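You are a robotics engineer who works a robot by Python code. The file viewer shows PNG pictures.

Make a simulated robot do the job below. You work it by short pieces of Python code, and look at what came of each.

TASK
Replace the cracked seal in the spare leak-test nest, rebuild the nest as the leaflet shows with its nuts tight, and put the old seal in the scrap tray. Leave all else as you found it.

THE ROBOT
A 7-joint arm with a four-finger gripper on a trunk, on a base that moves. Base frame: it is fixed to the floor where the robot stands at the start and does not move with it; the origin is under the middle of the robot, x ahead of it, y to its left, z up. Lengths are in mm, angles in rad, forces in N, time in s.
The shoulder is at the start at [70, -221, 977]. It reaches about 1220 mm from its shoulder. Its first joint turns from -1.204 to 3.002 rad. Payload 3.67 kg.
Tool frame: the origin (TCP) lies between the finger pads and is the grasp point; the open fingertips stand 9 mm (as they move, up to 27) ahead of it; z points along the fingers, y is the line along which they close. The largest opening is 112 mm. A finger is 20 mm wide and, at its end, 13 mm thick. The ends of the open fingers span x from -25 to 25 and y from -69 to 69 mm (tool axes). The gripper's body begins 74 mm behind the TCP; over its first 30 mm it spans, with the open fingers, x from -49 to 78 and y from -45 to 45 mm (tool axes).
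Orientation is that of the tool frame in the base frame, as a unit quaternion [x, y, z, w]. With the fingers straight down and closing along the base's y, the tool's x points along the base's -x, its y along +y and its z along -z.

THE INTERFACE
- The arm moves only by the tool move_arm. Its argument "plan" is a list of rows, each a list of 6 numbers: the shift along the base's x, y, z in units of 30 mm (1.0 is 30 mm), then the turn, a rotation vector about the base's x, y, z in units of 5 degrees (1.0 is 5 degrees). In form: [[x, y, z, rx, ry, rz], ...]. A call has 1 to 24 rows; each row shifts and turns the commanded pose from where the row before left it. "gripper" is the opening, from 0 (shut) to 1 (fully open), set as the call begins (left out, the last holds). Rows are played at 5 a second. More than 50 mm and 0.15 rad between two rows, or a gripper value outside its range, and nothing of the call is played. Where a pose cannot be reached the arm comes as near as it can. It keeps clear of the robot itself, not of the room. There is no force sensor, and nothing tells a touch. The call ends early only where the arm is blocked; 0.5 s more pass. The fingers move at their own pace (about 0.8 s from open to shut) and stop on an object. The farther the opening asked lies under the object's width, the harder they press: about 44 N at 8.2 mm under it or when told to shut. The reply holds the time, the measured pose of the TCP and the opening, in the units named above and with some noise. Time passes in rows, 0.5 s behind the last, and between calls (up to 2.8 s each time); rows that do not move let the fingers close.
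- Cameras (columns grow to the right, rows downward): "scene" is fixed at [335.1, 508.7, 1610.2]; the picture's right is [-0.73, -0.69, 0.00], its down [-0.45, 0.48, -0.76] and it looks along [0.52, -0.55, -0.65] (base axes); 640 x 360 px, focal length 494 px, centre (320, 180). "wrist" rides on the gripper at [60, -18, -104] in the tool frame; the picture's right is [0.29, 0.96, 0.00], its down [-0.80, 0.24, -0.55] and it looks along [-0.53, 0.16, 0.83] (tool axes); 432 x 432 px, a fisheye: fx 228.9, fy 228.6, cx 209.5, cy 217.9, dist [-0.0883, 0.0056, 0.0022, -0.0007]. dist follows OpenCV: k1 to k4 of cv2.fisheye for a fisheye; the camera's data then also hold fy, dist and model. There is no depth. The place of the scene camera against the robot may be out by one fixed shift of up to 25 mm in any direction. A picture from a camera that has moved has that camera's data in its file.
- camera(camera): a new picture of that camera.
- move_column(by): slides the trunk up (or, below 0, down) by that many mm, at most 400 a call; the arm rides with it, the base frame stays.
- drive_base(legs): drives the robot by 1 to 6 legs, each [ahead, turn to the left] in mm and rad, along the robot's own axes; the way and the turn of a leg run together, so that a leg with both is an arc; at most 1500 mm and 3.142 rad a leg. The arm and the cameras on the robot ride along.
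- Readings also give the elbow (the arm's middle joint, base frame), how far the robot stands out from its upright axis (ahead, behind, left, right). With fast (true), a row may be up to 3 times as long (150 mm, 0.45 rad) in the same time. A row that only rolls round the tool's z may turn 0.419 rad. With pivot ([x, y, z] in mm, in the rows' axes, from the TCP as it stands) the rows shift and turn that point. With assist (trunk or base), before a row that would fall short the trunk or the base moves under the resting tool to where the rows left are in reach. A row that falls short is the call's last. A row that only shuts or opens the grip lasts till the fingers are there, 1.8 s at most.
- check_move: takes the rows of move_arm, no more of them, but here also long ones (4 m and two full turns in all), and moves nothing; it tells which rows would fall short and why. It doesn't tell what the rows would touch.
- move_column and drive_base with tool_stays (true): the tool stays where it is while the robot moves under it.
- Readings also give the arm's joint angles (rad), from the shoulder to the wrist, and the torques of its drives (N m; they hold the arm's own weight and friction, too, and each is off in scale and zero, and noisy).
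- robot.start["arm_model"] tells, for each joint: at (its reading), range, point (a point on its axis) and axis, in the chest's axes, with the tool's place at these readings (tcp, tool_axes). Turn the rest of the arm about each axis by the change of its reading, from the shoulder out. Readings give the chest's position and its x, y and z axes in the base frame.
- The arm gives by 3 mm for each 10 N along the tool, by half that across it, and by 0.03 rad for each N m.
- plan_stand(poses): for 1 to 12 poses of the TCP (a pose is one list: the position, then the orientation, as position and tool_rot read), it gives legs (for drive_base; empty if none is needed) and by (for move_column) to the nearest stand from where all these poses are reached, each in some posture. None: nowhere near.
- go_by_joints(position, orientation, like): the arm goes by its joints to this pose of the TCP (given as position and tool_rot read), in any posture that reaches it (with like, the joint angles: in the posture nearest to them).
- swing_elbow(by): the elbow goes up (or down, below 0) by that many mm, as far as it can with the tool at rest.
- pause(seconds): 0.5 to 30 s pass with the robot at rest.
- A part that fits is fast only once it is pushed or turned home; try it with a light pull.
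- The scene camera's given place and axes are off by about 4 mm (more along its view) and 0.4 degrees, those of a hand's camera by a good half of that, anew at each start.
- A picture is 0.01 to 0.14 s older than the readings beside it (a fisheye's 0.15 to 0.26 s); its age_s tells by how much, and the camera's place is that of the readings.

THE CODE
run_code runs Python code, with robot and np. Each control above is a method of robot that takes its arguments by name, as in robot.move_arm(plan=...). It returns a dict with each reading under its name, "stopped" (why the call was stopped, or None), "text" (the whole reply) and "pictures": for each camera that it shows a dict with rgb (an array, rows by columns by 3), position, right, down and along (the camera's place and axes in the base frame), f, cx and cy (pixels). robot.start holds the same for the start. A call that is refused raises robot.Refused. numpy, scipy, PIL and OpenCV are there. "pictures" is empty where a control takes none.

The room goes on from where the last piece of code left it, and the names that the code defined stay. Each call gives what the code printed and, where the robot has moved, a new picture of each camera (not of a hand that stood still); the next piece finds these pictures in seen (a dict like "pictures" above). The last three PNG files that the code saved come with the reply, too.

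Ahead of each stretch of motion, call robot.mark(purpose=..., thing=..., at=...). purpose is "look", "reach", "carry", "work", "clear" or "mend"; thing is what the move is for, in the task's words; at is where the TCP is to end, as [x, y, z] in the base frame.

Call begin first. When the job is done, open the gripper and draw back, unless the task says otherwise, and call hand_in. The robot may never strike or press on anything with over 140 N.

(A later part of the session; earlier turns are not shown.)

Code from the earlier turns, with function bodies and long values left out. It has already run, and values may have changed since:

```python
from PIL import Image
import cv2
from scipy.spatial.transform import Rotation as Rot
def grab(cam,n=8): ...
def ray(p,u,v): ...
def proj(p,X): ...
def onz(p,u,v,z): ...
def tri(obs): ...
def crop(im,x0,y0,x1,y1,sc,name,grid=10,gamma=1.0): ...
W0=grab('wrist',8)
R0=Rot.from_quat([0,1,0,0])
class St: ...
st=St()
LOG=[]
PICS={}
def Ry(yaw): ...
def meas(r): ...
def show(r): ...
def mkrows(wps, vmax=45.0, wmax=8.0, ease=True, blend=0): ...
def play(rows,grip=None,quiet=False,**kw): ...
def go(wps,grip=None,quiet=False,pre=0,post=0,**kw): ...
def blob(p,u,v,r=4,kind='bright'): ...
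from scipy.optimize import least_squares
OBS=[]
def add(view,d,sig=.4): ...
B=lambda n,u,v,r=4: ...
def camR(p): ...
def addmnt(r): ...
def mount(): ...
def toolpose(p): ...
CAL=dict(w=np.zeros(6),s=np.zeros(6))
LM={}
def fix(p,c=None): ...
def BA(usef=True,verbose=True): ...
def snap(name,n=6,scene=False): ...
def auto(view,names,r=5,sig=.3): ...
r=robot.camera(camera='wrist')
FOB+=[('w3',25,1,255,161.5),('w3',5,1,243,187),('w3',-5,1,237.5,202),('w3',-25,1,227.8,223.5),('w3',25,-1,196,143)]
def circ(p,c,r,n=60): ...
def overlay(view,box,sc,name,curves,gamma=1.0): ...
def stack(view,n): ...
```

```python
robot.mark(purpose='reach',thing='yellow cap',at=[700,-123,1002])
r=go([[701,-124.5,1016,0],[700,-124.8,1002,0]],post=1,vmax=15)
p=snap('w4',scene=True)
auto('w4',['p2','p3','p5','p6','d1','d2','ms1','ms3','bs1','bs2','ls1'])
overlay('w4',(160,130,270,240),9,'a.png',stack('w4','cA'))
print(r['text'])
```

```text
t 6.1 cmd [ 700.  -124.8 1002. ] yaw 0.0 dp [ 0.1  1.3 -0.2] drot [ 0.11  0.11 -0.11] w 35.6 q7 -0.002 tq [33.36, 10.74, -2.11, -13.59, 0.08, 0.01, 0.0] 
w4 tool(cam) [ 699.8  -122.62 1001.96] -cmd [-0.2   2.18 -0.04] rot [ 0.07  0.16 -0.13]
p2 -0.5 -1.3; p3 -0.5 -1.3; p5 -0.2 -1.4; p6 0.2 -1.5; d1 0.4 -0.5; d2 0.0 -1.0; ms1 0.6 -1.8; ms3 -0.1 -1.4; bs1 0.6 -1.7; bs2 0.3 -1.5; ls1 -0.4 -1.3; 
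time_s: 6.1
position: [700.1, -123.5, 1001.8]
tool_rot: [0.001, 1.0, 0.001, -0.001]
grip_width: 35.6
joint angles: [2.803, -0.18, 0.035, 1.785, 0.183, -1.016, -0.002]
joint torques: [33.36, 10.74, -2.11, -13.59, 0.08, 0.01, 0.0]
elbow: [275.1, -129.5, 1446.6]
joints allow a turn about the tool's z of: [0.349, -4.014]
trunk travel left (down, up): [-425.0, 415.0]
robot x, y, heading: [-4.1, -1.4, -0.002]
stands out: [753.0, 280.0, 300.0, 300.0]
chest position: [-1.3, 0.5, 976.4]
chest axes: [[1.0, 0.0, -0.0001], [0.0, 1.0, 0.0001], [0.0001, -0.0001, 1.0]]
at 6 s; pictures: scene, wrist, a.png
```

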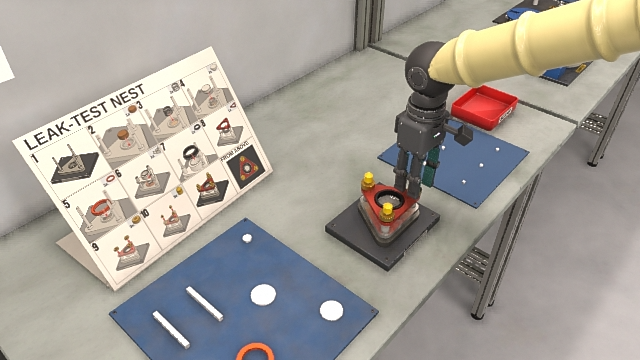

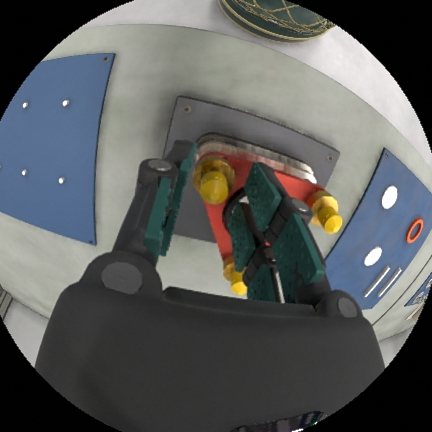

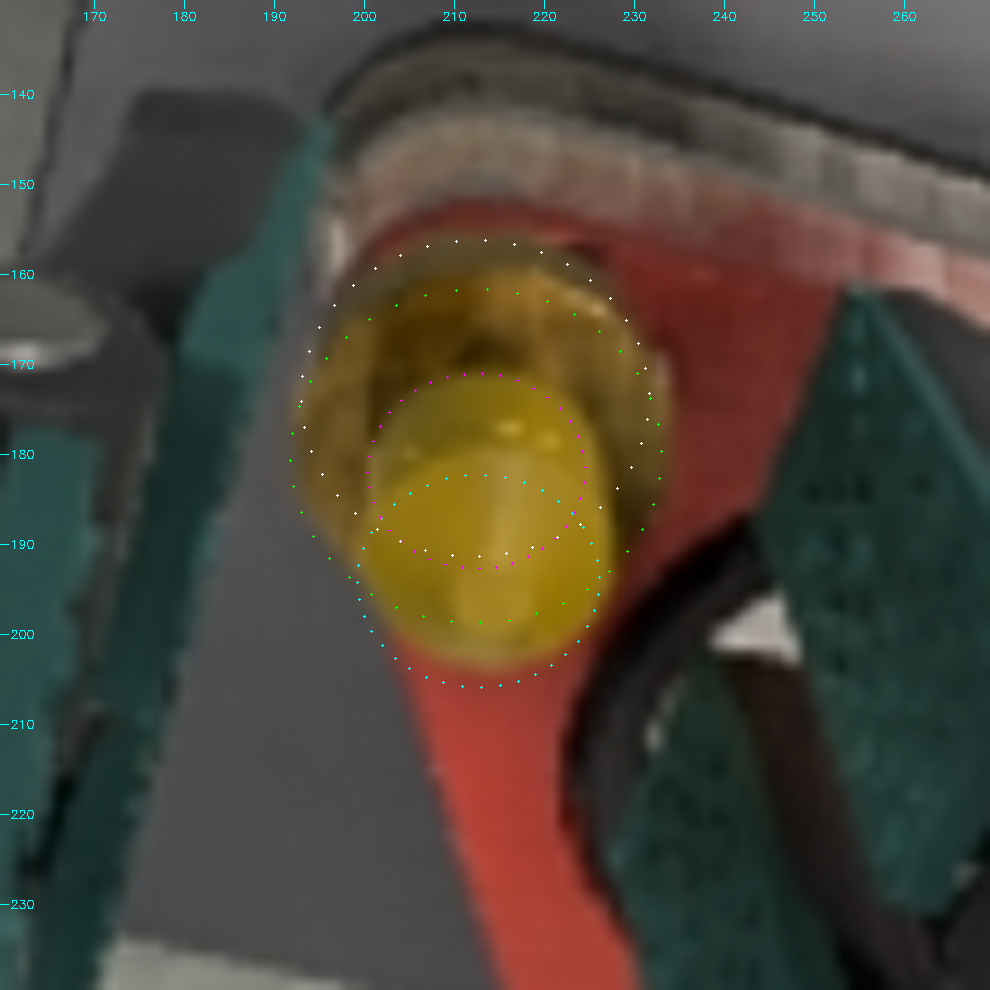

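```python
DEV={}; VS=dict(w0=(.5,.1),w1=(1.5,.25),w2=(1.5,.25),w3=(1.0,.2))
def fix(p,c=None,dv=None):
    if isinstance(p,str):
        if dv is None: dv=DEV.get(p)
        p=PICS[p]
    q=dict(p); R=camR(p); pos=p['position']
    if p.get('model')=='fisheye':
        c=CAL['w'] if c is None else c
        if dv is not None:
            if '_t' not in p: p['_t']=toolpose(p)[0]
            D=Rot.from_rotvec(dv[3:],degrees=True); pos=p['_t']+dv[:3]+D.apply(pos-p['_t']); R=D*R
        q['position']=pos+R.apply(c[:3]); R=R*Rot.from_rotvec(c[3:6],degrees=True)
    else:
        c=CAL['s'] if c is None else c
        q['position']=pos+c[:3]; R=R*Rot.from_rotvec(c[3:6],degrees=True)
    M=R.as_matrix(); q['right'],q['down'],q['along']=M[:,0],M[:,1],M[:,2]
    return q
def camtool(c=None):
    # wrist camera in the tool frame
    t,R=mount(); c=CAL['w'] if c is None else c
    q={k:W0[k] for k in ['f','fy','cx','cy','dist','model']}; q['position']=t+R.apply(c[:3]); M=(R*Rot.from_rotvec(c[3:6],degrees=True)).as_matrix()
    q['right'],q['down'],q['along']=M[:,0],M[:,1],M[:,2]; return q
def tp(view):
    t,R=toolpose(PICS[view]); dv=DEV.get(view,np.zeros(6)); return t+dv[:3],Rot.from_rotvec(dv[3:],degrees=True)*R
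PLANES=[['p1','p2','p3','p4','p5','p6'],['ms1','ms2','ms3','ms4','ls1'],['bs1','bs2','bs3','bs4'],['cA','cB','cC'],['d1','d2']]
def BA(verbose=True):
    names=sorted({o[1] for o in OBS}); names=[n for n in names if sum(o[1]==n for o in OBS)>=2]
    X0=np.array([LM[n] if n in LM else tri([(fix(o[0]),o[2],o[3]) for o in OBS if o[1]==n])[0] for n in names])
    views=sorted({o[0] for o in OBS}); fv=sorted({f[0] for f in FOB}); wv=[v for v in views if PICS[v].get('model')]
    byv={v:[o for o in OBS if o[0]==v and o[1] in names] for v in views}
    idx={v:[names.index(o[1]) for o in byv[v]] for v in views}; uv={v:np.array([o[2:4] for o in byv[v]]) for v in views}; sg={v:np.array([o[4] for o in byv[v]])[:,None] for v in views}
    a=15+len(fv); b=a+6*len(wv); pl=[[names.index(n) for n in P if n in names] for P in PLANES]
    SG=np.array([[VS.get(v,(.5,.1))[0]]*3+[VS.get(v,(.5,.1))[1]]*3 for v in wv])
    def res(x,det=False):
        cw,cs=x[:6],x[6:12]; fx=x[12:15]; tz=x[15:a]; dv=x[a:b].reshape(-1,6); X=x[b:].reshape(-1,3)
        out=[cw[:3]/2.3,cw[3:]/.25,cs[:3]/15,cs[3:]/.4,fx/1.0,(dv/SG).ravel()]+[(X[P,2]-X[P,2].mean())/.3 for P in pl if len(P)>1]; D=[]
        for v in views:
            P=fix(v,cw,dv[wv.index(v)]) if v in wv else fix(v,cs)
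            e=proj(P,X[idx[v]])-uv[v]; out.append((e/sg[v]).ravel())
            if det: D+=[(v,o[1],ee) for o,ee in zip(byv[v],e)]
        Q=np.array([[f[1]+np.sign(f[1])*(fx[0] if abs(f[1])>10 else fx[1]),f[2]*(PICS[f[0]]['w']/2+fx[2]),tz[fv.index(f[0])]] for f in FOB])
        e=proj(camtool(cw),Q)-np.array([f[3:5] for f in FOB]); out.append(e.ravel()/1.2)
        return D if det else np.concatenate(out)
    x0=np.r_[CAL['w'],CAL['s'],0,0,0,[20]*len(fv),np.ravel([DEV.get(v,np.zeros(6)) for v in wv]),X0.ravel()]
    sol=least_squares(res,x0,loss='soft_l1',f_scale=2,max_nfev=25); x=sol.x
    sd=np.sqrt(np.diag(np.linalg.pinv(sol.jac.T@sol.jac)))
    CAL['w'],CAL['s']=x[:6],x[6:12]
    print('wrist',x[:6],'sd',sd[:6],'\nscene',x[6:12],'\nfx',x[12:15],'tips',[(v,PICS[v]['w'],round(float(z),1)) for v,z in zip(fv,x[15:a])],'cost',round(sol.cost),len(sol.fun))
    for i,v in enumerate(wv):
        DEV[v]=x[a+6*i:a+6*i+6]
        if verbose: print(v,DEV[v],'tool-cmd',tp(v)[0]-PICS[v]['cmd'])
    for i,n in enumerate(names):
        k=b+3*i; LM[n]=x[k:k+3]
        if verbose: print(n,LM[n],'sd',sd[k:k+3])
    for v,n,e in res(x,True):
        if np.abs(e).max()>1.0: print('  res',v,n,e)
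crop(PICS['w4'],300,180,360,250,12,'a.png'); crop(PICS['w4'],210,245,270,305,12,'b.png')
add('w4',dict(cA=(213.6,191.3)),.5)
BA()
t,R=tp('w4'); print(t,R.inv().apply(LM['cA']-t))
```

```text
wrist [-2.13 -0.23 -0.38 -0.03  0.19 -0.03] sd [0.38 1.45 1.96 0.15 0.13 0.11] 
scene [ 5.79  9.75 -8.88  0.25 -0.1   0.04] 
fx [-0.91  0.57  0.25] tips [('w0', 112.0, 8.5), ('w1', 59.6, 23.4), ('w2', 44.5, 24.7), ('w3', 35.6, 25.0)] cost 33 253
w0 [-0.02  0.06  0.14  0.04 -0.02  0.03] tool-cmd [-0.13  0.39 -0.64]
w1 [-0.98 -0.39 -0.2  -0.2   0.13 -0.04] tool-cmd [-1.6   0.63 -1.33]
w2 [-0.77 -0.25  0.39 -0.25 -0.07 -0.04] tool-cmd [-2.42  0.88 -0.39]
w3 [-1.12 -0.22 -0.48  0.1   0.04 -0.03] tool-cmd [-1.63  2.45 -0.42]
w4 [ 0.5   0.06 -0.03  0.03  0.02  0.02] tool-cmd [ 0.3   2.23 -0.08]
bs1 [ 667.14 -157.24  896.36] sd [0.99 0.57 2.61]
bs2 [662.92  -0.55 896.42] sd [1.08 1.06 2.61]
cA [ 698.31 -123.51  987.52] sd [1.02 0.59 2.5 ]
cB [695.67 -32.79 987.64] sd [1.11 1.02 2.5 ]
cC [776.47 -78.61 987.58] sd [1.36 1.01 2.51]
d1 [775.78 204.99 886.44] sd [1.53 1.88 2.65]
d2 [667.17 146.78 886.41] sd [1.27 1.63 2.63]
ls1 [616.07  98.59 884.15] sd [1.22 1.48 2.55]
ms1 [ 625.53 -258.71  884.11] sd [1.03 0.73 2.54]
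ms2 [ 631.74 -502.13  884.15] sd [1.34 1.53 2.56]
ms3 [ 870.26 -252.25  884.16] sd [1.53 0.92 2.56]
ms4 [ 876.44 -495.67  884.13] sd [2.01 2.54 2.56]
p1 [ 783.52 -457.29  887.99] sd [1.2  1.15 2.49]
p2 [ 780.92 -376.65  887.98] sd [1.16 0.99 2.51]
p3 [ 778.86 -296.7   888.01] sd [1.14 0.8  2.51]
p4 [ 683.04 -459.29  888.  ] sd [1.22 1.42 2.51]
p5 [ 680.7  -378.95  888.01] sd [1.07 0.93 2.5 ]
p6 [ 678.73 -299.19  888.04] sd [1.02 0.76 2.51]
  res w1 cC [-1.75 -0.25]
[ 700.3  -122.57 1001.92] [ 1.94 -0.97 14.41]
at 6 s; pictures: a.png, b.png
```

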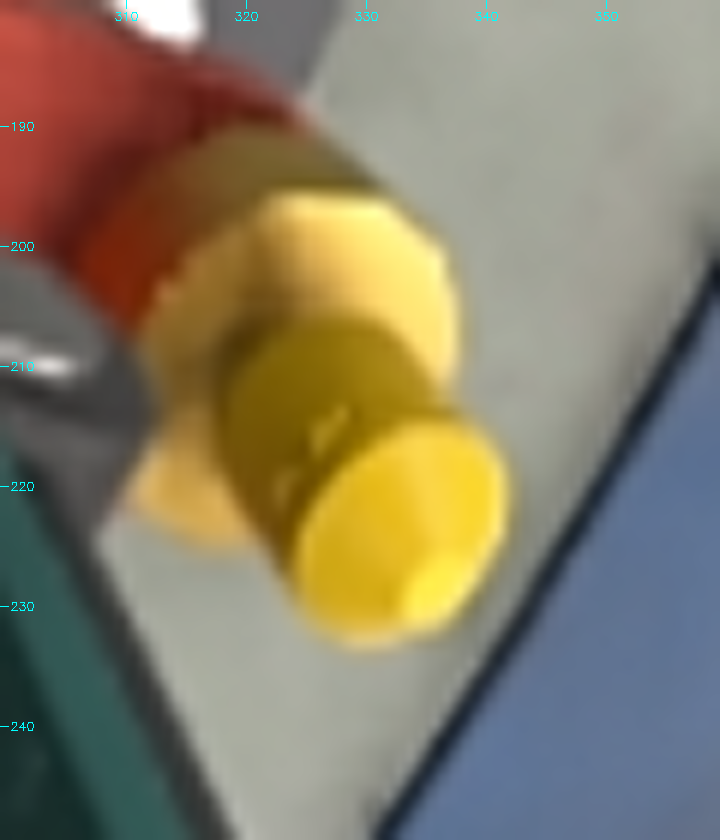

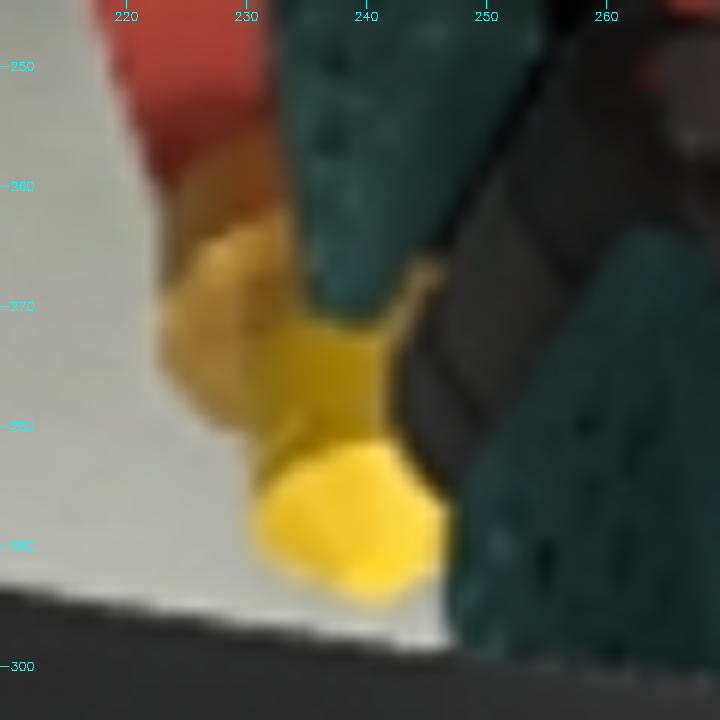

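```python
add('w4',dict(cB=(332.8,223.8),cC=(239.3,287.7)),.5)
robot.mark(purpose='reach',thing='yellow cap',at=[698.3,-123.5,1001.5])
r=go([698.5,-125.7,1001.5,0],grip=5,post=3)
p=snap('w5')
crop(p,160,130,270,240,9,'a.png')
```

```text
t 7.3 cmd [ 698.5 -125.7 1001.5] yaw 0.0 dp [-1.5  1.2 -0.1] drot [0.11 0.46 0.  ] w 11.6 q7 -0.005 tq [33.22, 10.28, -3.13, -14.65, -0.18, 0.96, -0.03] 
w5 tool(cam) [ 697.23 -124.4  1000.46] -cmd [-1.27  1.3  -1.04] rot [0.12 0.43 0.01]
at 7 s; pictures: scene, wrist, a.png
```

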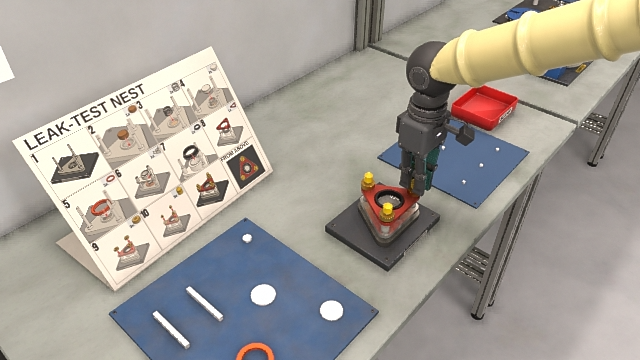

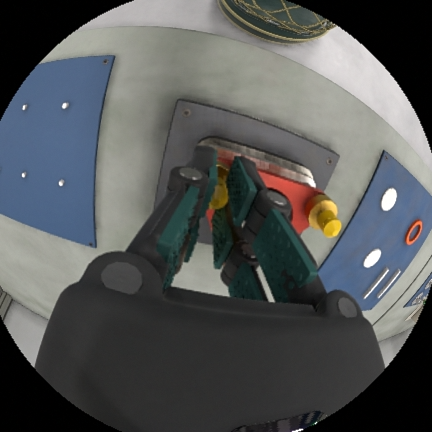

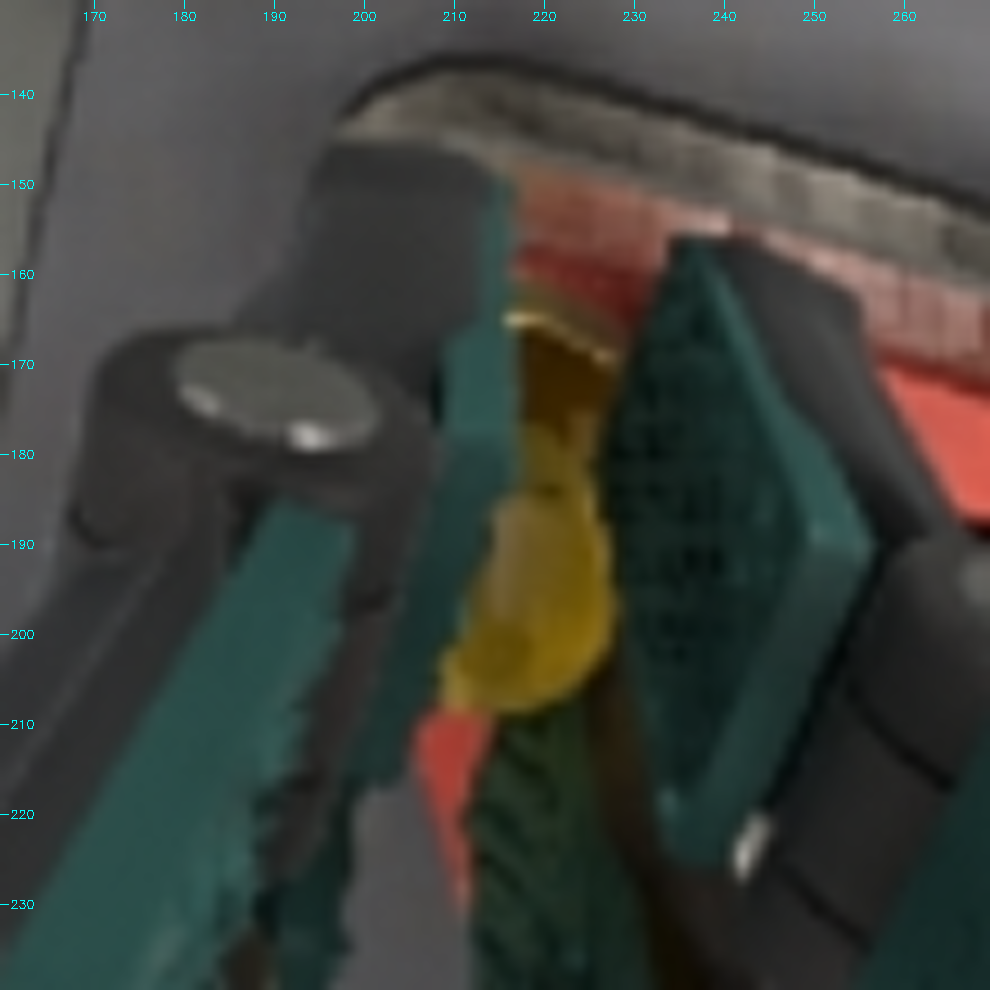

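```python
robot.mark(purpose='work',thing='yellow cap',at=[697.3,-124.4,1030])
r=go([[697.3,-126.5,1004,0],[697.3,-126.5,1030,0]],vmax=7,post=1)
p=snap('w6',scene=True)
crop(p,160,110,270,240,8,'a.png')
crop(PICS['Sw6'],380,140,450,220,12,'b.png')
```

```text
t 8.9 cmd [ 697.3 -126.5 1030. ] yaw 0.0 dp [ 1.4  1.  -0.3] drot [ 0.    0.34 -0.11] w 11.6 q7 0.0 tq [32.32, 10.63, -1.44, -14.02, 0.07, -0.08, -0.01] 
w6 tool(cam) [ 698.28 -123.65 1029.9 ] -cmd [ 0.98  2.85 -0.1 ] rot [ 0.06  0.34 -0.09]
at 9 s; pictures: scene, wrist, a.png, b.png
```

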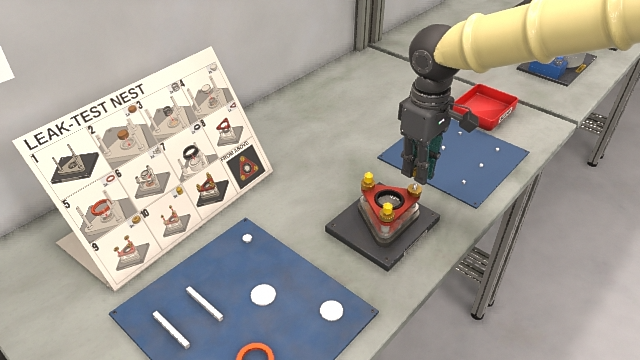

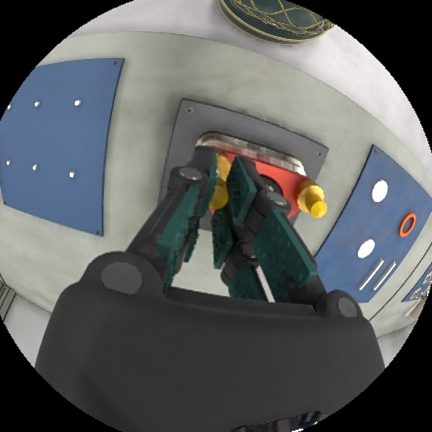

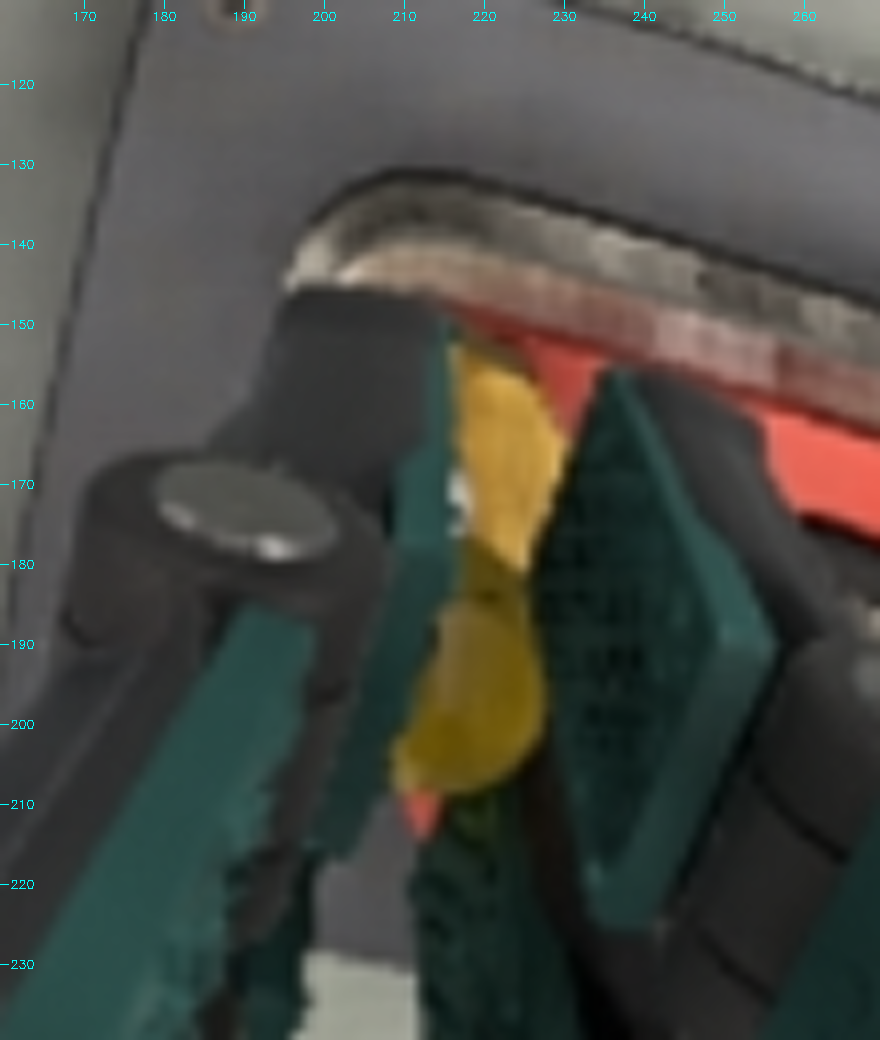

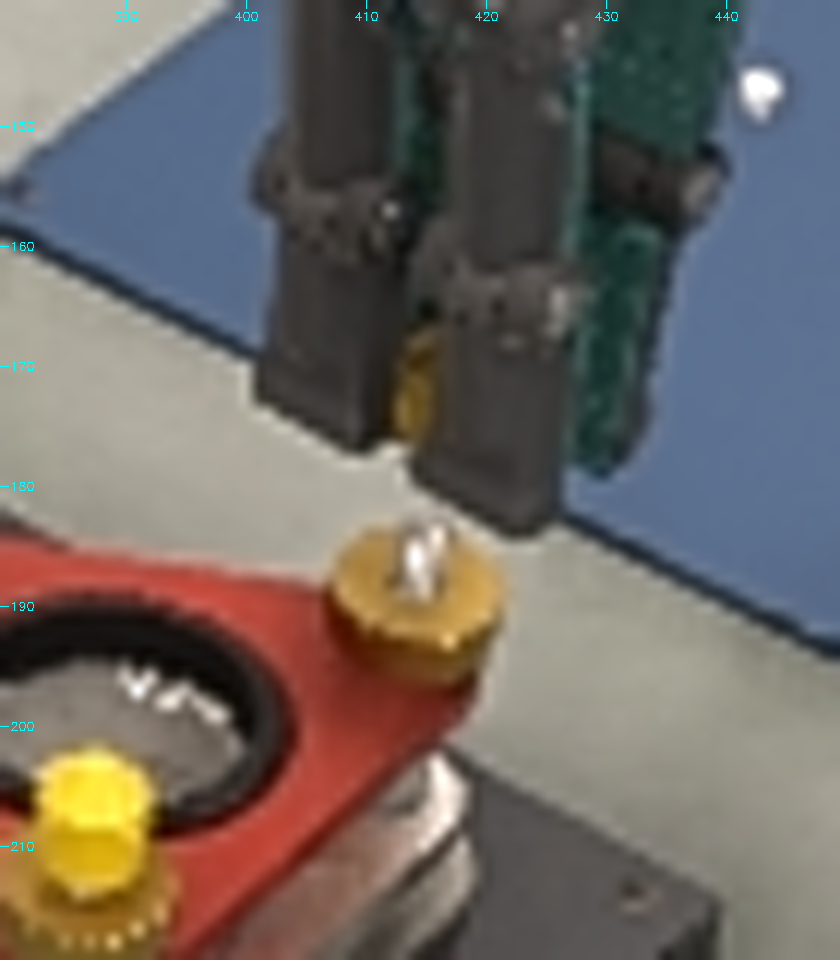

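```python
CAND=['p1','p2','p3','p4','p5','p6','d1','d2','ms1','ms2','ms3','bs1','bs2','bs3','ls1']
def findlm(view,names=None,tol=3.,dv=None):
    P=fix(view,dv=dv); im=PICS[view]['rgb'].astype(float); d={}
    for n in (names or CAND):
        if n not in LM: continue
        u,v=proj(P,LM[n])[0]; dist=np.linalg.norm(LM[n]-P['position']); k='dark' if n[1]=='s' else 'bright'
        rr=2 if k=='dark' else int(np.ceil((21 if n[0]=='d' else 4)*229/dist))+2
        if not(rr+4<u<427-rr and rr+4<v<427-rr) or np.hypot(u-209.5,v-217.9)>222-rr: continue
        try: uu,vv=blob(PICS[view],u,v,rr,k)
        except Exception: continue
        if not np.isfinite(uu) or np.hypot(uu-u,vv-v)>tol: continue
        iu,iv=int(round(uu)),int(round(vv)); c=im[iv,iu]
        if k=='bright':
            q=im[iv-rr:iv+rr+1,iu-rr:iu+rr+1]; b=np.r_[q[0],q[-1],q[:,0],q[:,-1]]
            if c.min()<190 or np.mean(b[:,2]>b[:,0]+15)<.93: continue
        else:
            q=im[iv-2:iv+3,iu-2:iu+3].mean(2); r2=im[iv-6:iv+7,iu-6:iu+7]
            if np.median(q)-q.min()<14 or np.mean(r2[...,1]>r2[...,0]+np.where(r2[...,2]>r2[...,1]+8,99,12))>.03 or np.median(r2.mean(2))<70: continue
        d[n]=(uu,vv)
    return d
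def pnp(view,names=None,sig=(.8,.15),keep=True,v=True):
    d=findlm(view,names); ns=list(d)
    if not ns: print('no landmarks'); return tp(view)
    X=np.array([LM[n] for n in ns]); U=np.array([d[n] for n in ns])
    f=lambda x: np.r_[((proj(fix(view,dv=x),X)-U)/.3).ravel(),x[:3]/sig[0],x[3:]/sig[1]]
    sol=least_squares(f,np.zeros(6),loss='soft_l1',f_scale=1.5); DEV[view]=sol.x; e=sol.fun[:-6].reshape(-1,2)*.3
    if keep: add(view,{n:d[n] for n,ee in zip(ns,e) if np.abs(ee).max()<1},.3)
    t,R=tp(view)
    if v: print(view,'pnp',t,'-cmd',t-PICS[view]['cmd'],'rot',(R*Ry(PICS[view]['yaw']).inv()).as_rotvec(degrees=True),'dev',sol.x,'n',len(ns),'rms %.2f'%np.sqrt((e**2).mean()))
    return t,R
for v in ['w4','w5','w6']: pnp(v)
def edge_z(view,c,r,u,v):
    # height of the point on a cylinder's near side seen at (u,v)
    P=fix(view);d=ray(P,u,v);o=P['position'];oc=o[:2]-np.array(c[:2]);A=d[:2]@d[:2];Bq=oc@d[:2];C=oc@oc-r*r
    t=(-Bq-np.sqrt(max(Bq*Bq-A*C,0)))/A; return (o+t*d)[2]
for v,n,pts in [('w4','cA',[(213.6,179.3),(213,170.8)]),('w3','cA',[(213.8,160.2),(213.3,153.7)]),('w4','cB',[(327.5,217),(321.5,209)]),('w3','cB',[(318.5,197.7),(313.3,190.5)])]:
    print(v,n,[round(edge_z(v,LM[n],8,*q),1) for q in pts])
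for v,n,pts in [('w4','cA',[(213,159.5),(213,155.3)]),('w3','cA',[(213,144.3),(213,141)]),('w4','cB',[(317.5,199.5),(313,194.5)])]:
    print('nut',v,n,[round(edge_z(v,LM[n],13.6,*q),1) for q in pts])
```

```text
w4 pnp [ 700.28 -122.89 1002.12] -cmd [0.28 1.91 0.12] rot [ 0.11  0.17 -0.1 ] dev [0.46 0.01 0.03 0.05 0.   0.03] n 9 rms 0.08
w5 pnp [ 697.49 -123.98 1001.1 ] -cmd [-1.01  1.72 -0.4 ] rot [ 0.24  0.39 -0.02] dev [ 0.21  0.68  0.68  0.13 -0.04 -0.03] n 10 rms 0.07
w6 pnp [ 696.9  -124.14 1029.46] -cmd [-0.4   2.36 -0.54] rot [ 0.11  0.35 -0.08] dev [-1.39 -0.48 -0.44  0.04  0.    0.01] n 11 rms 0.12
w4 cA [np.float64(988.0), np.float64(975.0)]
w3 cA [np.float64(988.4), np.float64(974.1)]
w4 cB [np.float64(986.2), np.float64(975.1)]
w3 cB [np.float64(987.1), np.float64(975.5)]
nut w4 cA [np.float64(969.6), np.float64(960.7)]
nut w3 cA [np.float64(968.8), np.float64(958.7)]
nut w4 cB [np.float64(970.1), np.float64(961.7)]
at 9 s; pictures: none, as the robot has not moved
```

```python
st.p=st.p+np.array([0,2.1,-.3])
robot.mark(purpose='carry',thing='yellow cap',at=[730,-282,910.5])
r=go([[722,-245,1025,0],[730,-282,945,0],[730,-282,918,0]],blend=45,vmax=40)
r=go([730,-282,910.5,0],vmax=5,post=1)
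p=snap('w7',scene=True); pnp('w7')
crop(p,120,100,320,260,5,'a.png')
crop(PICS['Sw7'],400,110,490,200,10,'b.png')
```

```text
t 10.7 cmd [ 730. -282.  918.] yaw 0.0 dp [-1.6 -3.1  0.3] drot [-0.11  0.    0.  ] w 11.6 q7 -0.154 tq [38.03, 0.32, 0.42, -12.53, 0.12, 0.11, -0.01] 
t 11.5 cmd [ 730.  -282.   910.5] yaw 0.0 dp [ 0.3 -2.7  1.8] drot [0. 0. 0.] w 11.6 q7 -0.154 tq [35.0, 1.13, 0.36, -11.38, 0.3, 0.26, -0.04] 
w7 tool(cam) [ 729.55 -283.86  912.3 ] -cmd [-0.45 -1.86  1.8 ] rot [ 0.    0.12 -0.07]
w7 pnp [ 728.69 -283.95  910.86] -cmd [-1.31 -1.95  0.36] rot [-0.12  0.02 -0.04] dev [-0.86 -0.09 -1.44 -0.13 -0.1   0.03] n 5 rms 0.19
at 12 s; pictures: scene, wrist, a.png, b.png
```

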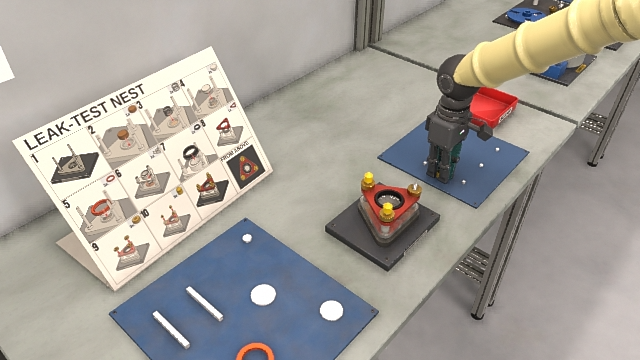

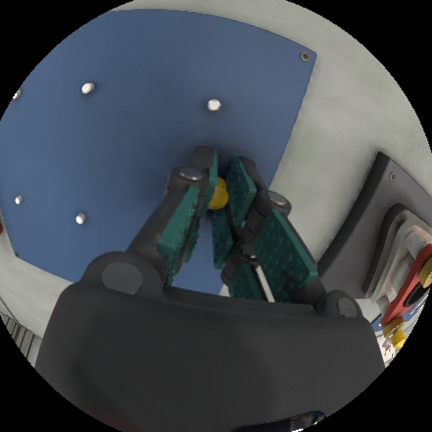

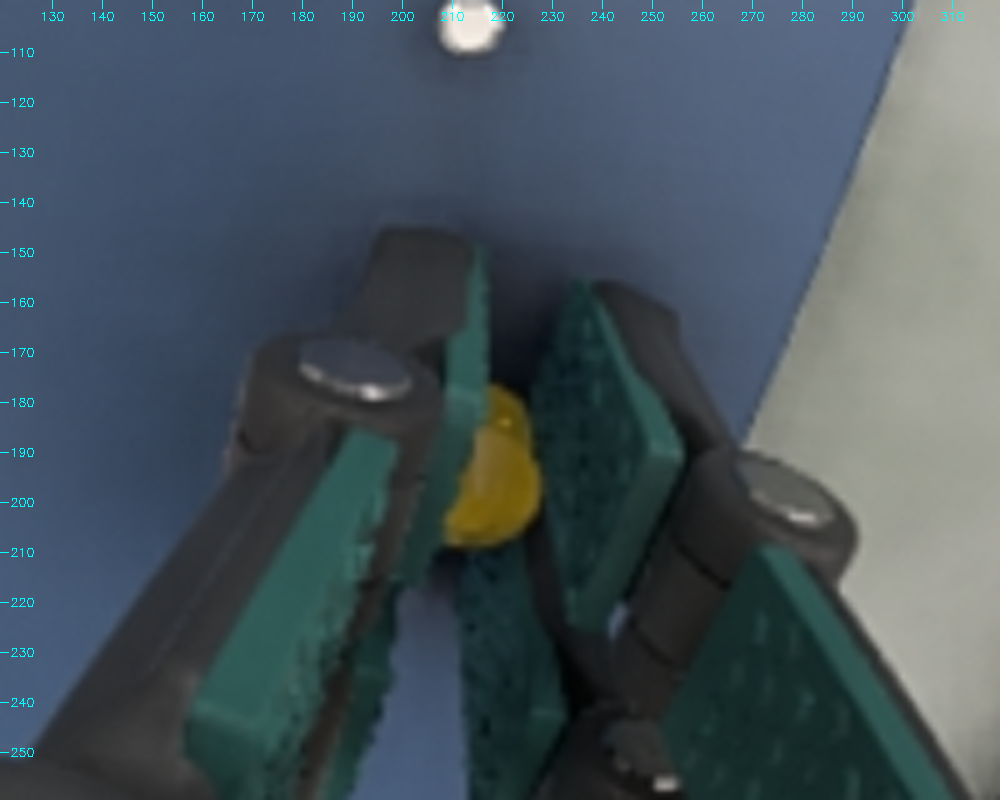

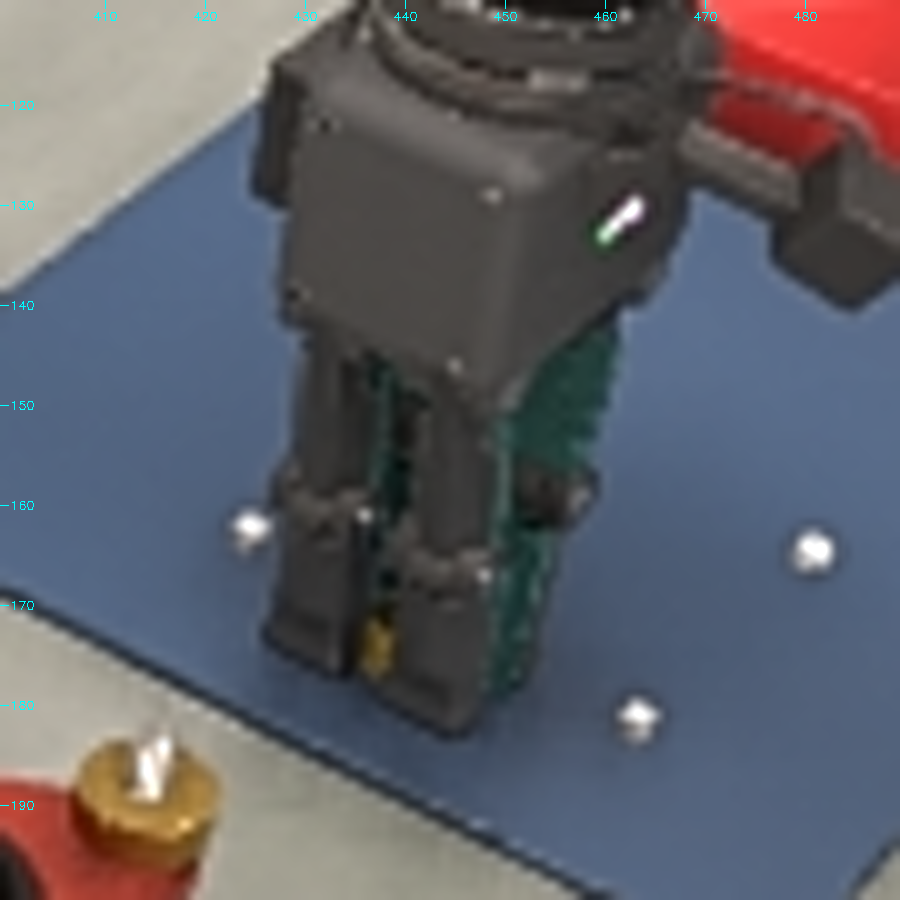

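```python
PARK={'capA':np.array([728.7,-284.0,911.0])}
robot.mark(purpose='clear',thing='yellow cap',at=[730,-282,940])
r=go([730,-282,940,0],grip=34,pre=2,vmax=20)
p=snap('w8',scene=True); pnp('w8')
crop(p,150,100,290,240,6,'a.png')
robot.mark(purpose='reach',thing='yellow cap',at=[695,-33,1001])
r=go([[725,-255,1030,0],[697,-60,1035,0],[695,-33.5,1020,0]],blend=50,vmax=42,post=1)
p=snap('w9',scene=True); pnp('w9')
overlay('w9',(160,120,270,230),9,'b.png',[circ(fix('w9'),LM['cB'],8)])
```

```text
t 13.3 cmd [ 730. -282.  940.] yaw 0.0 dp [-0.3 -2.6  1.1] drot [0. 0. 0.] w 33.5 q7 -0.15 tq [36.57, 0.56, -0.47, -12.92, 0.1, 0.04, 0.02] 
w8 tool(cam) [ 729.15 -283.85  941.72] -cmd [-0.85 -1.85  1.72] rot [ 0.05  0.04 -0.07]
w8 pnp [ 728.94 -284.01  939.82] -cmd [-1.06 -2.01 -0.18] rot [0.57 0.11 0.29] dev [-0.21 -0.16 -1.9   0.52  0.07  0.36] n 3 rms 0.43
t 15.5 cmd [ 695.   -33.5 1020. ] yaw 0.0 dp [ 0.1 -1.8 -0.1] drot [-0.11  0.    0.  ] w 33.5 q7 0.215 tq [32.22, 13.68, 0.15, -14.05, 0.17, 0.08, 0.01] 
w9 tool(cam) [ 695.97  -35.51 1019.37] -cmd [ 0.97 -2.01 -0.63] rot [-0.06  0.1  -0.15]
w9 pnp [ 694.07  -36.74 1021.65] -cmd [-0.93 -3.24  1.65] rot [-0.31  0.02 -0.04] dev [-1.9  -1.22  2.27 -0.25 -0.08  0.1 ] n 9 rms 0.16
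at 16 s; pictures: scene, wrist, a.png, b.png
```

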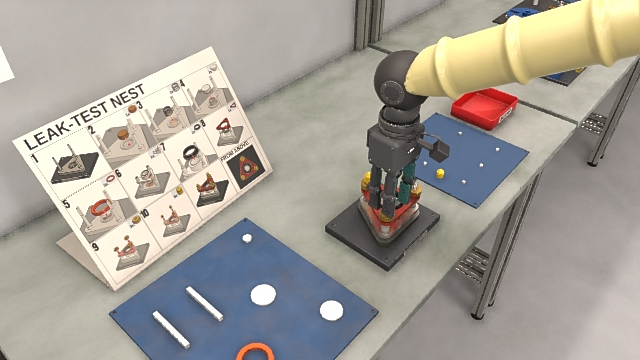

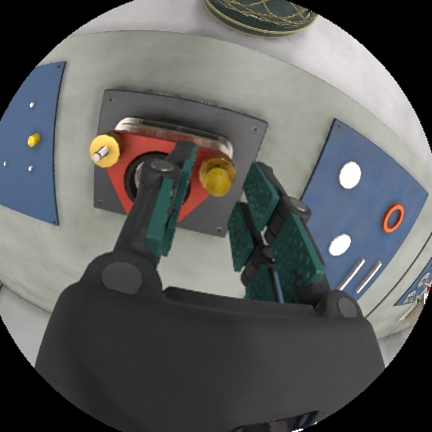

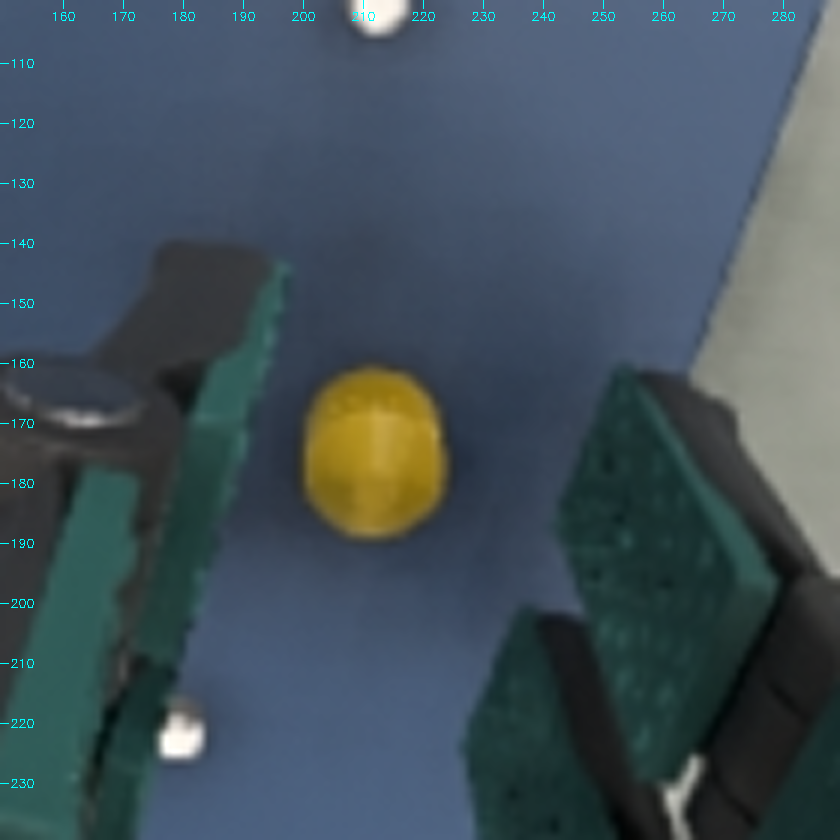

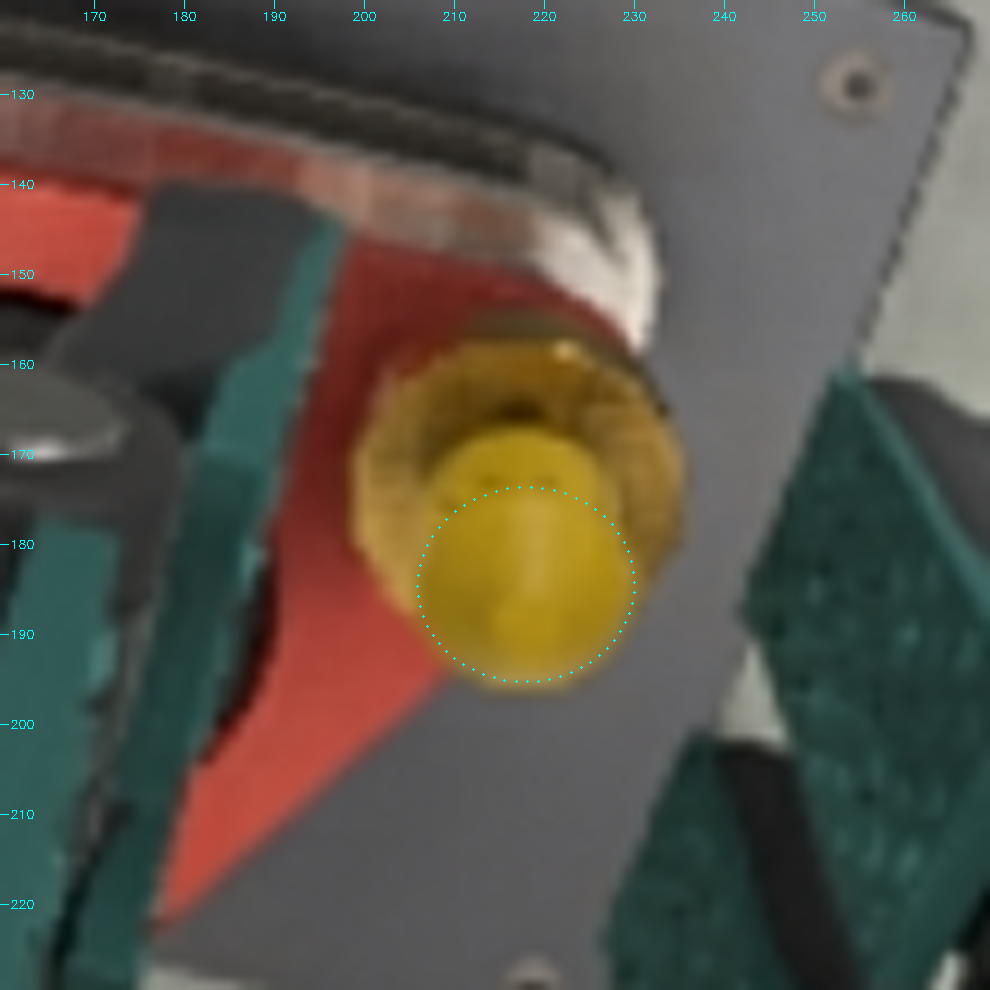

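```python
st.p=st.p-np.array([0,2.1,-.3])
add('w9',dict(cB=(218.2,185.2)),.5)
robot.mark(purpose='reach',thing='yellow cap',at=[695.3,-33,1001])
r=go([695.3,-33.0,1001.2,0],vmax=10,quiet=True)
r=play([[0]*6]*3,grip=5)
p=snap('w10'); t,R=pnp('w10'); HAP={'A':np.array([697.4,-123.9])}; HAP['B']=(t+R.apply([0,0,20]))[:2]; print(HAP)
crop(p,160,130,270,240,6,'a.png')
assert 10<r['grip_width']<13
robot.mark(purpose='work',thing='yellow cap',at=[695.3,-33,1028])
r=go([695.3,-33,1028,0],vmax=8)
p=snap('w11',scene=True)
crop(p,160,130,270,240,6,'b.png');crop(PICS['Sw11'],350,160,430,240,10,'c.png')
```

```text
t 17.5 cmd [ 695.3  -33.  1001.2] yaw 0.0 dp [-0.2 -2.1  0.3] drot [-0.11  0.    0.  ] w 11.4 q7 0.215 tq [32.92, 12.64, 2.87, -13.68, 1.47, 0.09, -0.08] 
w10 tool(cam) [ 695.82  -33.7  1000.77] -cmd [ 0.52 -0.7  -0.43] rot [-0.11 -0.04 -0.02]
w10 pnp [ 694.59  -33.61 1000.64] -cmd [-0.71 -0.61 -0.56] rot [-0.04 -0.06 -0.  ] dev [-1.23  0.09 -0.13  0.07 -0.02  0.02] n 7 rms 0.13
{'A': array([ 697.4, -123.9]), 'B': array([694.61, -33.63])}
t 18.9 cmd [ 695.3  -33.  1028. ] yaw 0.0 dp [ 1.  -0.3  1.1] drot [-0.11  0.11  0.  ] w 11.4 q7 0.216 tq [32.31, 14.55, -0.94, -14.49, 0.12, -0.1, 0.0] 
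w11 tool(cam) [ 695.7   -33.67 1027.69] -cmd [ 0.4  -0.67 -0.31] rot [-0.08  0.06 -0.07]
at 19 s; pictures: scene, wrist, a.png, b.png, c.png
```

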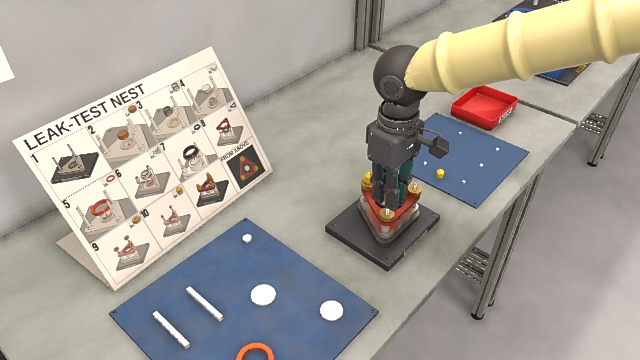

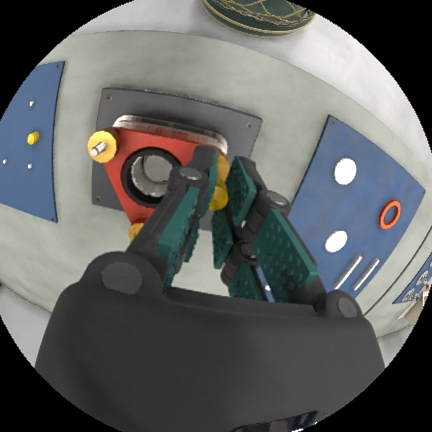

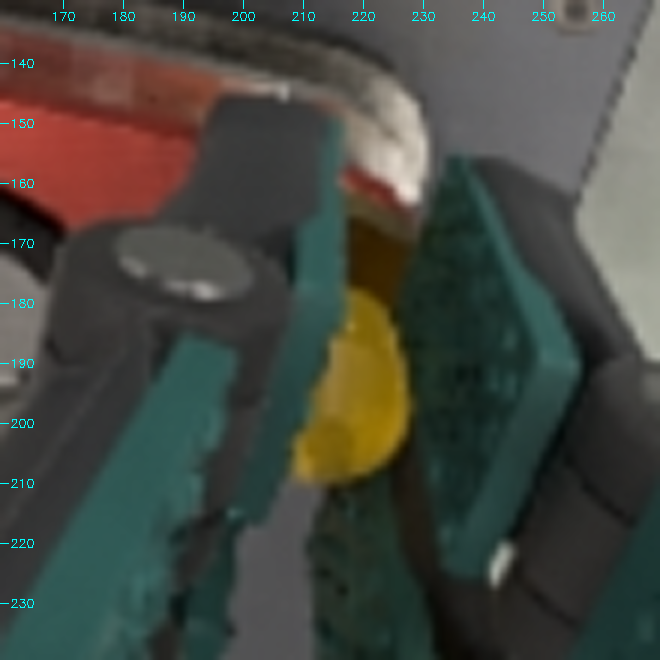

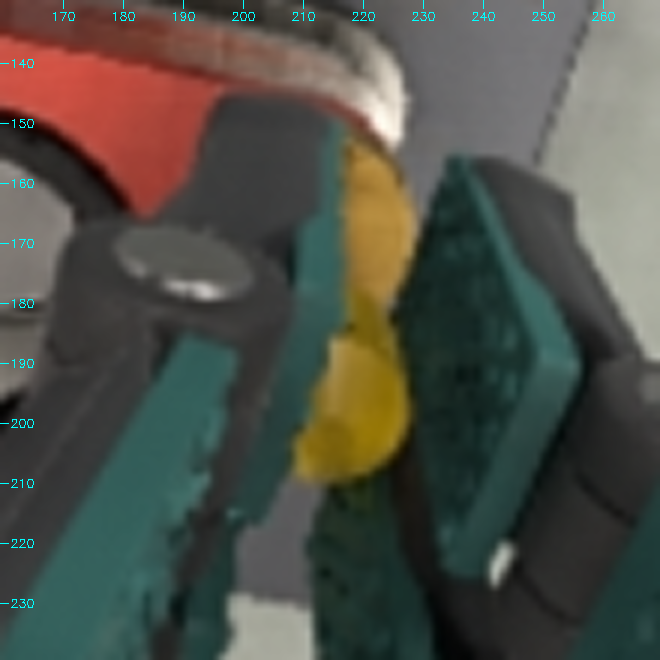

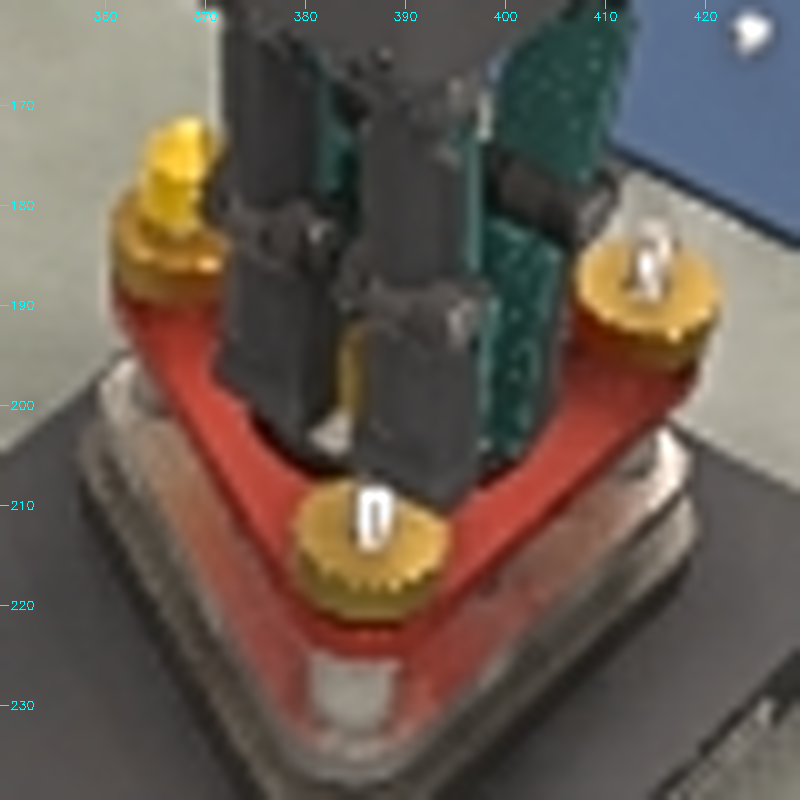

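```python
robot.mark(purpose='carry',thing='yellow cap',at=[730,-340,910])
r=go([[720,-270,1030,0],[730,-340,950,0],[730,-340,917,0]],blend=55,vmax=42)
r=go([730,-340,910,0],vmax=5,post=1)
p=snap('w12'); t,R=pnp('w12'); PARK['capB']=t
robot.mark(purpose='clear',thing='yellow cap',at=[730,-340,945])
r=go([730,-340,945,0],grip=34,pre=2,vmax=22)
p=snap('w13');crop(p,100,80,330,260,4,'a.png')
robot.mark(purpose='reach',thing='yellow cap',at=[775.5,-79.2,1001])
r=go([[738,-290,1030,0],[772,-105,1035,0],[775.5,-79.2,1020,0]],blend=50,vmax=42,post=2)
p=snap('w14',scene=True); pnp('w14')
overlay('w14',(160,120,270,230),9,'b.png',[circ(fix('w14'),LM['cC'],8)])
```

```text
t 21.4 cmd [ 730. -340.  917.] yaw 0.0 dp [-0.3  0.4  1.4] drot [-0.11  0.11  0.  ] w 11.4 q7 -0.065 tq [38.06, -4.75, 3.7, -13.0, 0.15, -0.11, -0.04] 
t 22.3 cmd [ 730. -340.  910.] yaw 0.0 dp [0.2 1.  1.3] drot [0. 0. 0.] w 11.4 q7 -0.063 tq [33.69, -3.45, 2.87, -11.6, 0.12, 0.45, -0.05] 
w12 tool(cam) [ 730.77 -339.56  912.47] -cmd [0.77 0.44 2.47] rot [ 0.02 -0.15 -0.08]
w12 pnp [ 730.29 -339.26  911.54] -cmd [0.29 0.74 1.54] rot [ 0.14 -0.33  0.  ] dev [-0.48  0.3  -0.94  0.12 -0.18  0.08] n 6 rms 0.45
t 24.4 cmd [ 730. -340.  945.] yaw 0.0 dp [1.  1.1 1.8] drot [0. 0. 0.] w 33.5 q7 -0.066 tq [36.13, -5.65, 3.39, -13.96, 0.09, -0.17, 0.07] 
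w13 tool(cam) [ 731.31 -339.03  946.5 ] -cmd [1.31 0.97 1.5 ] rot [-0.01  0.02  0.  ]
t 26.6 cmd [ 775.5  -79.2 1020. ] yaw 0.0 dp [ 0.3 -0.3 -1.3] drot [-0.11  0.    0.  ] w 33.5 q7 0.166 tq [39.02, 11.05, 0.36, -14.91, 0.14, 0.19, 0.02] 
w14 tool(cam) [ 775.85  -79.48 1019.67] -cmd [ 0.35 -0.28 -0.33] rot [ 0.03  0.01 -0.04]
w14 pnp [ 775.41  -79.5  1018.61] -cmd [-0.09 -0.3  -1.39] rot [ 0.01  0.01 -0.08] dev [-0.44 -0.02 -1.06 -0.02  0.   -0.04] n 7 rms 0.06
at 27 s; pictures: scene, wrist, a.png, b.png
```

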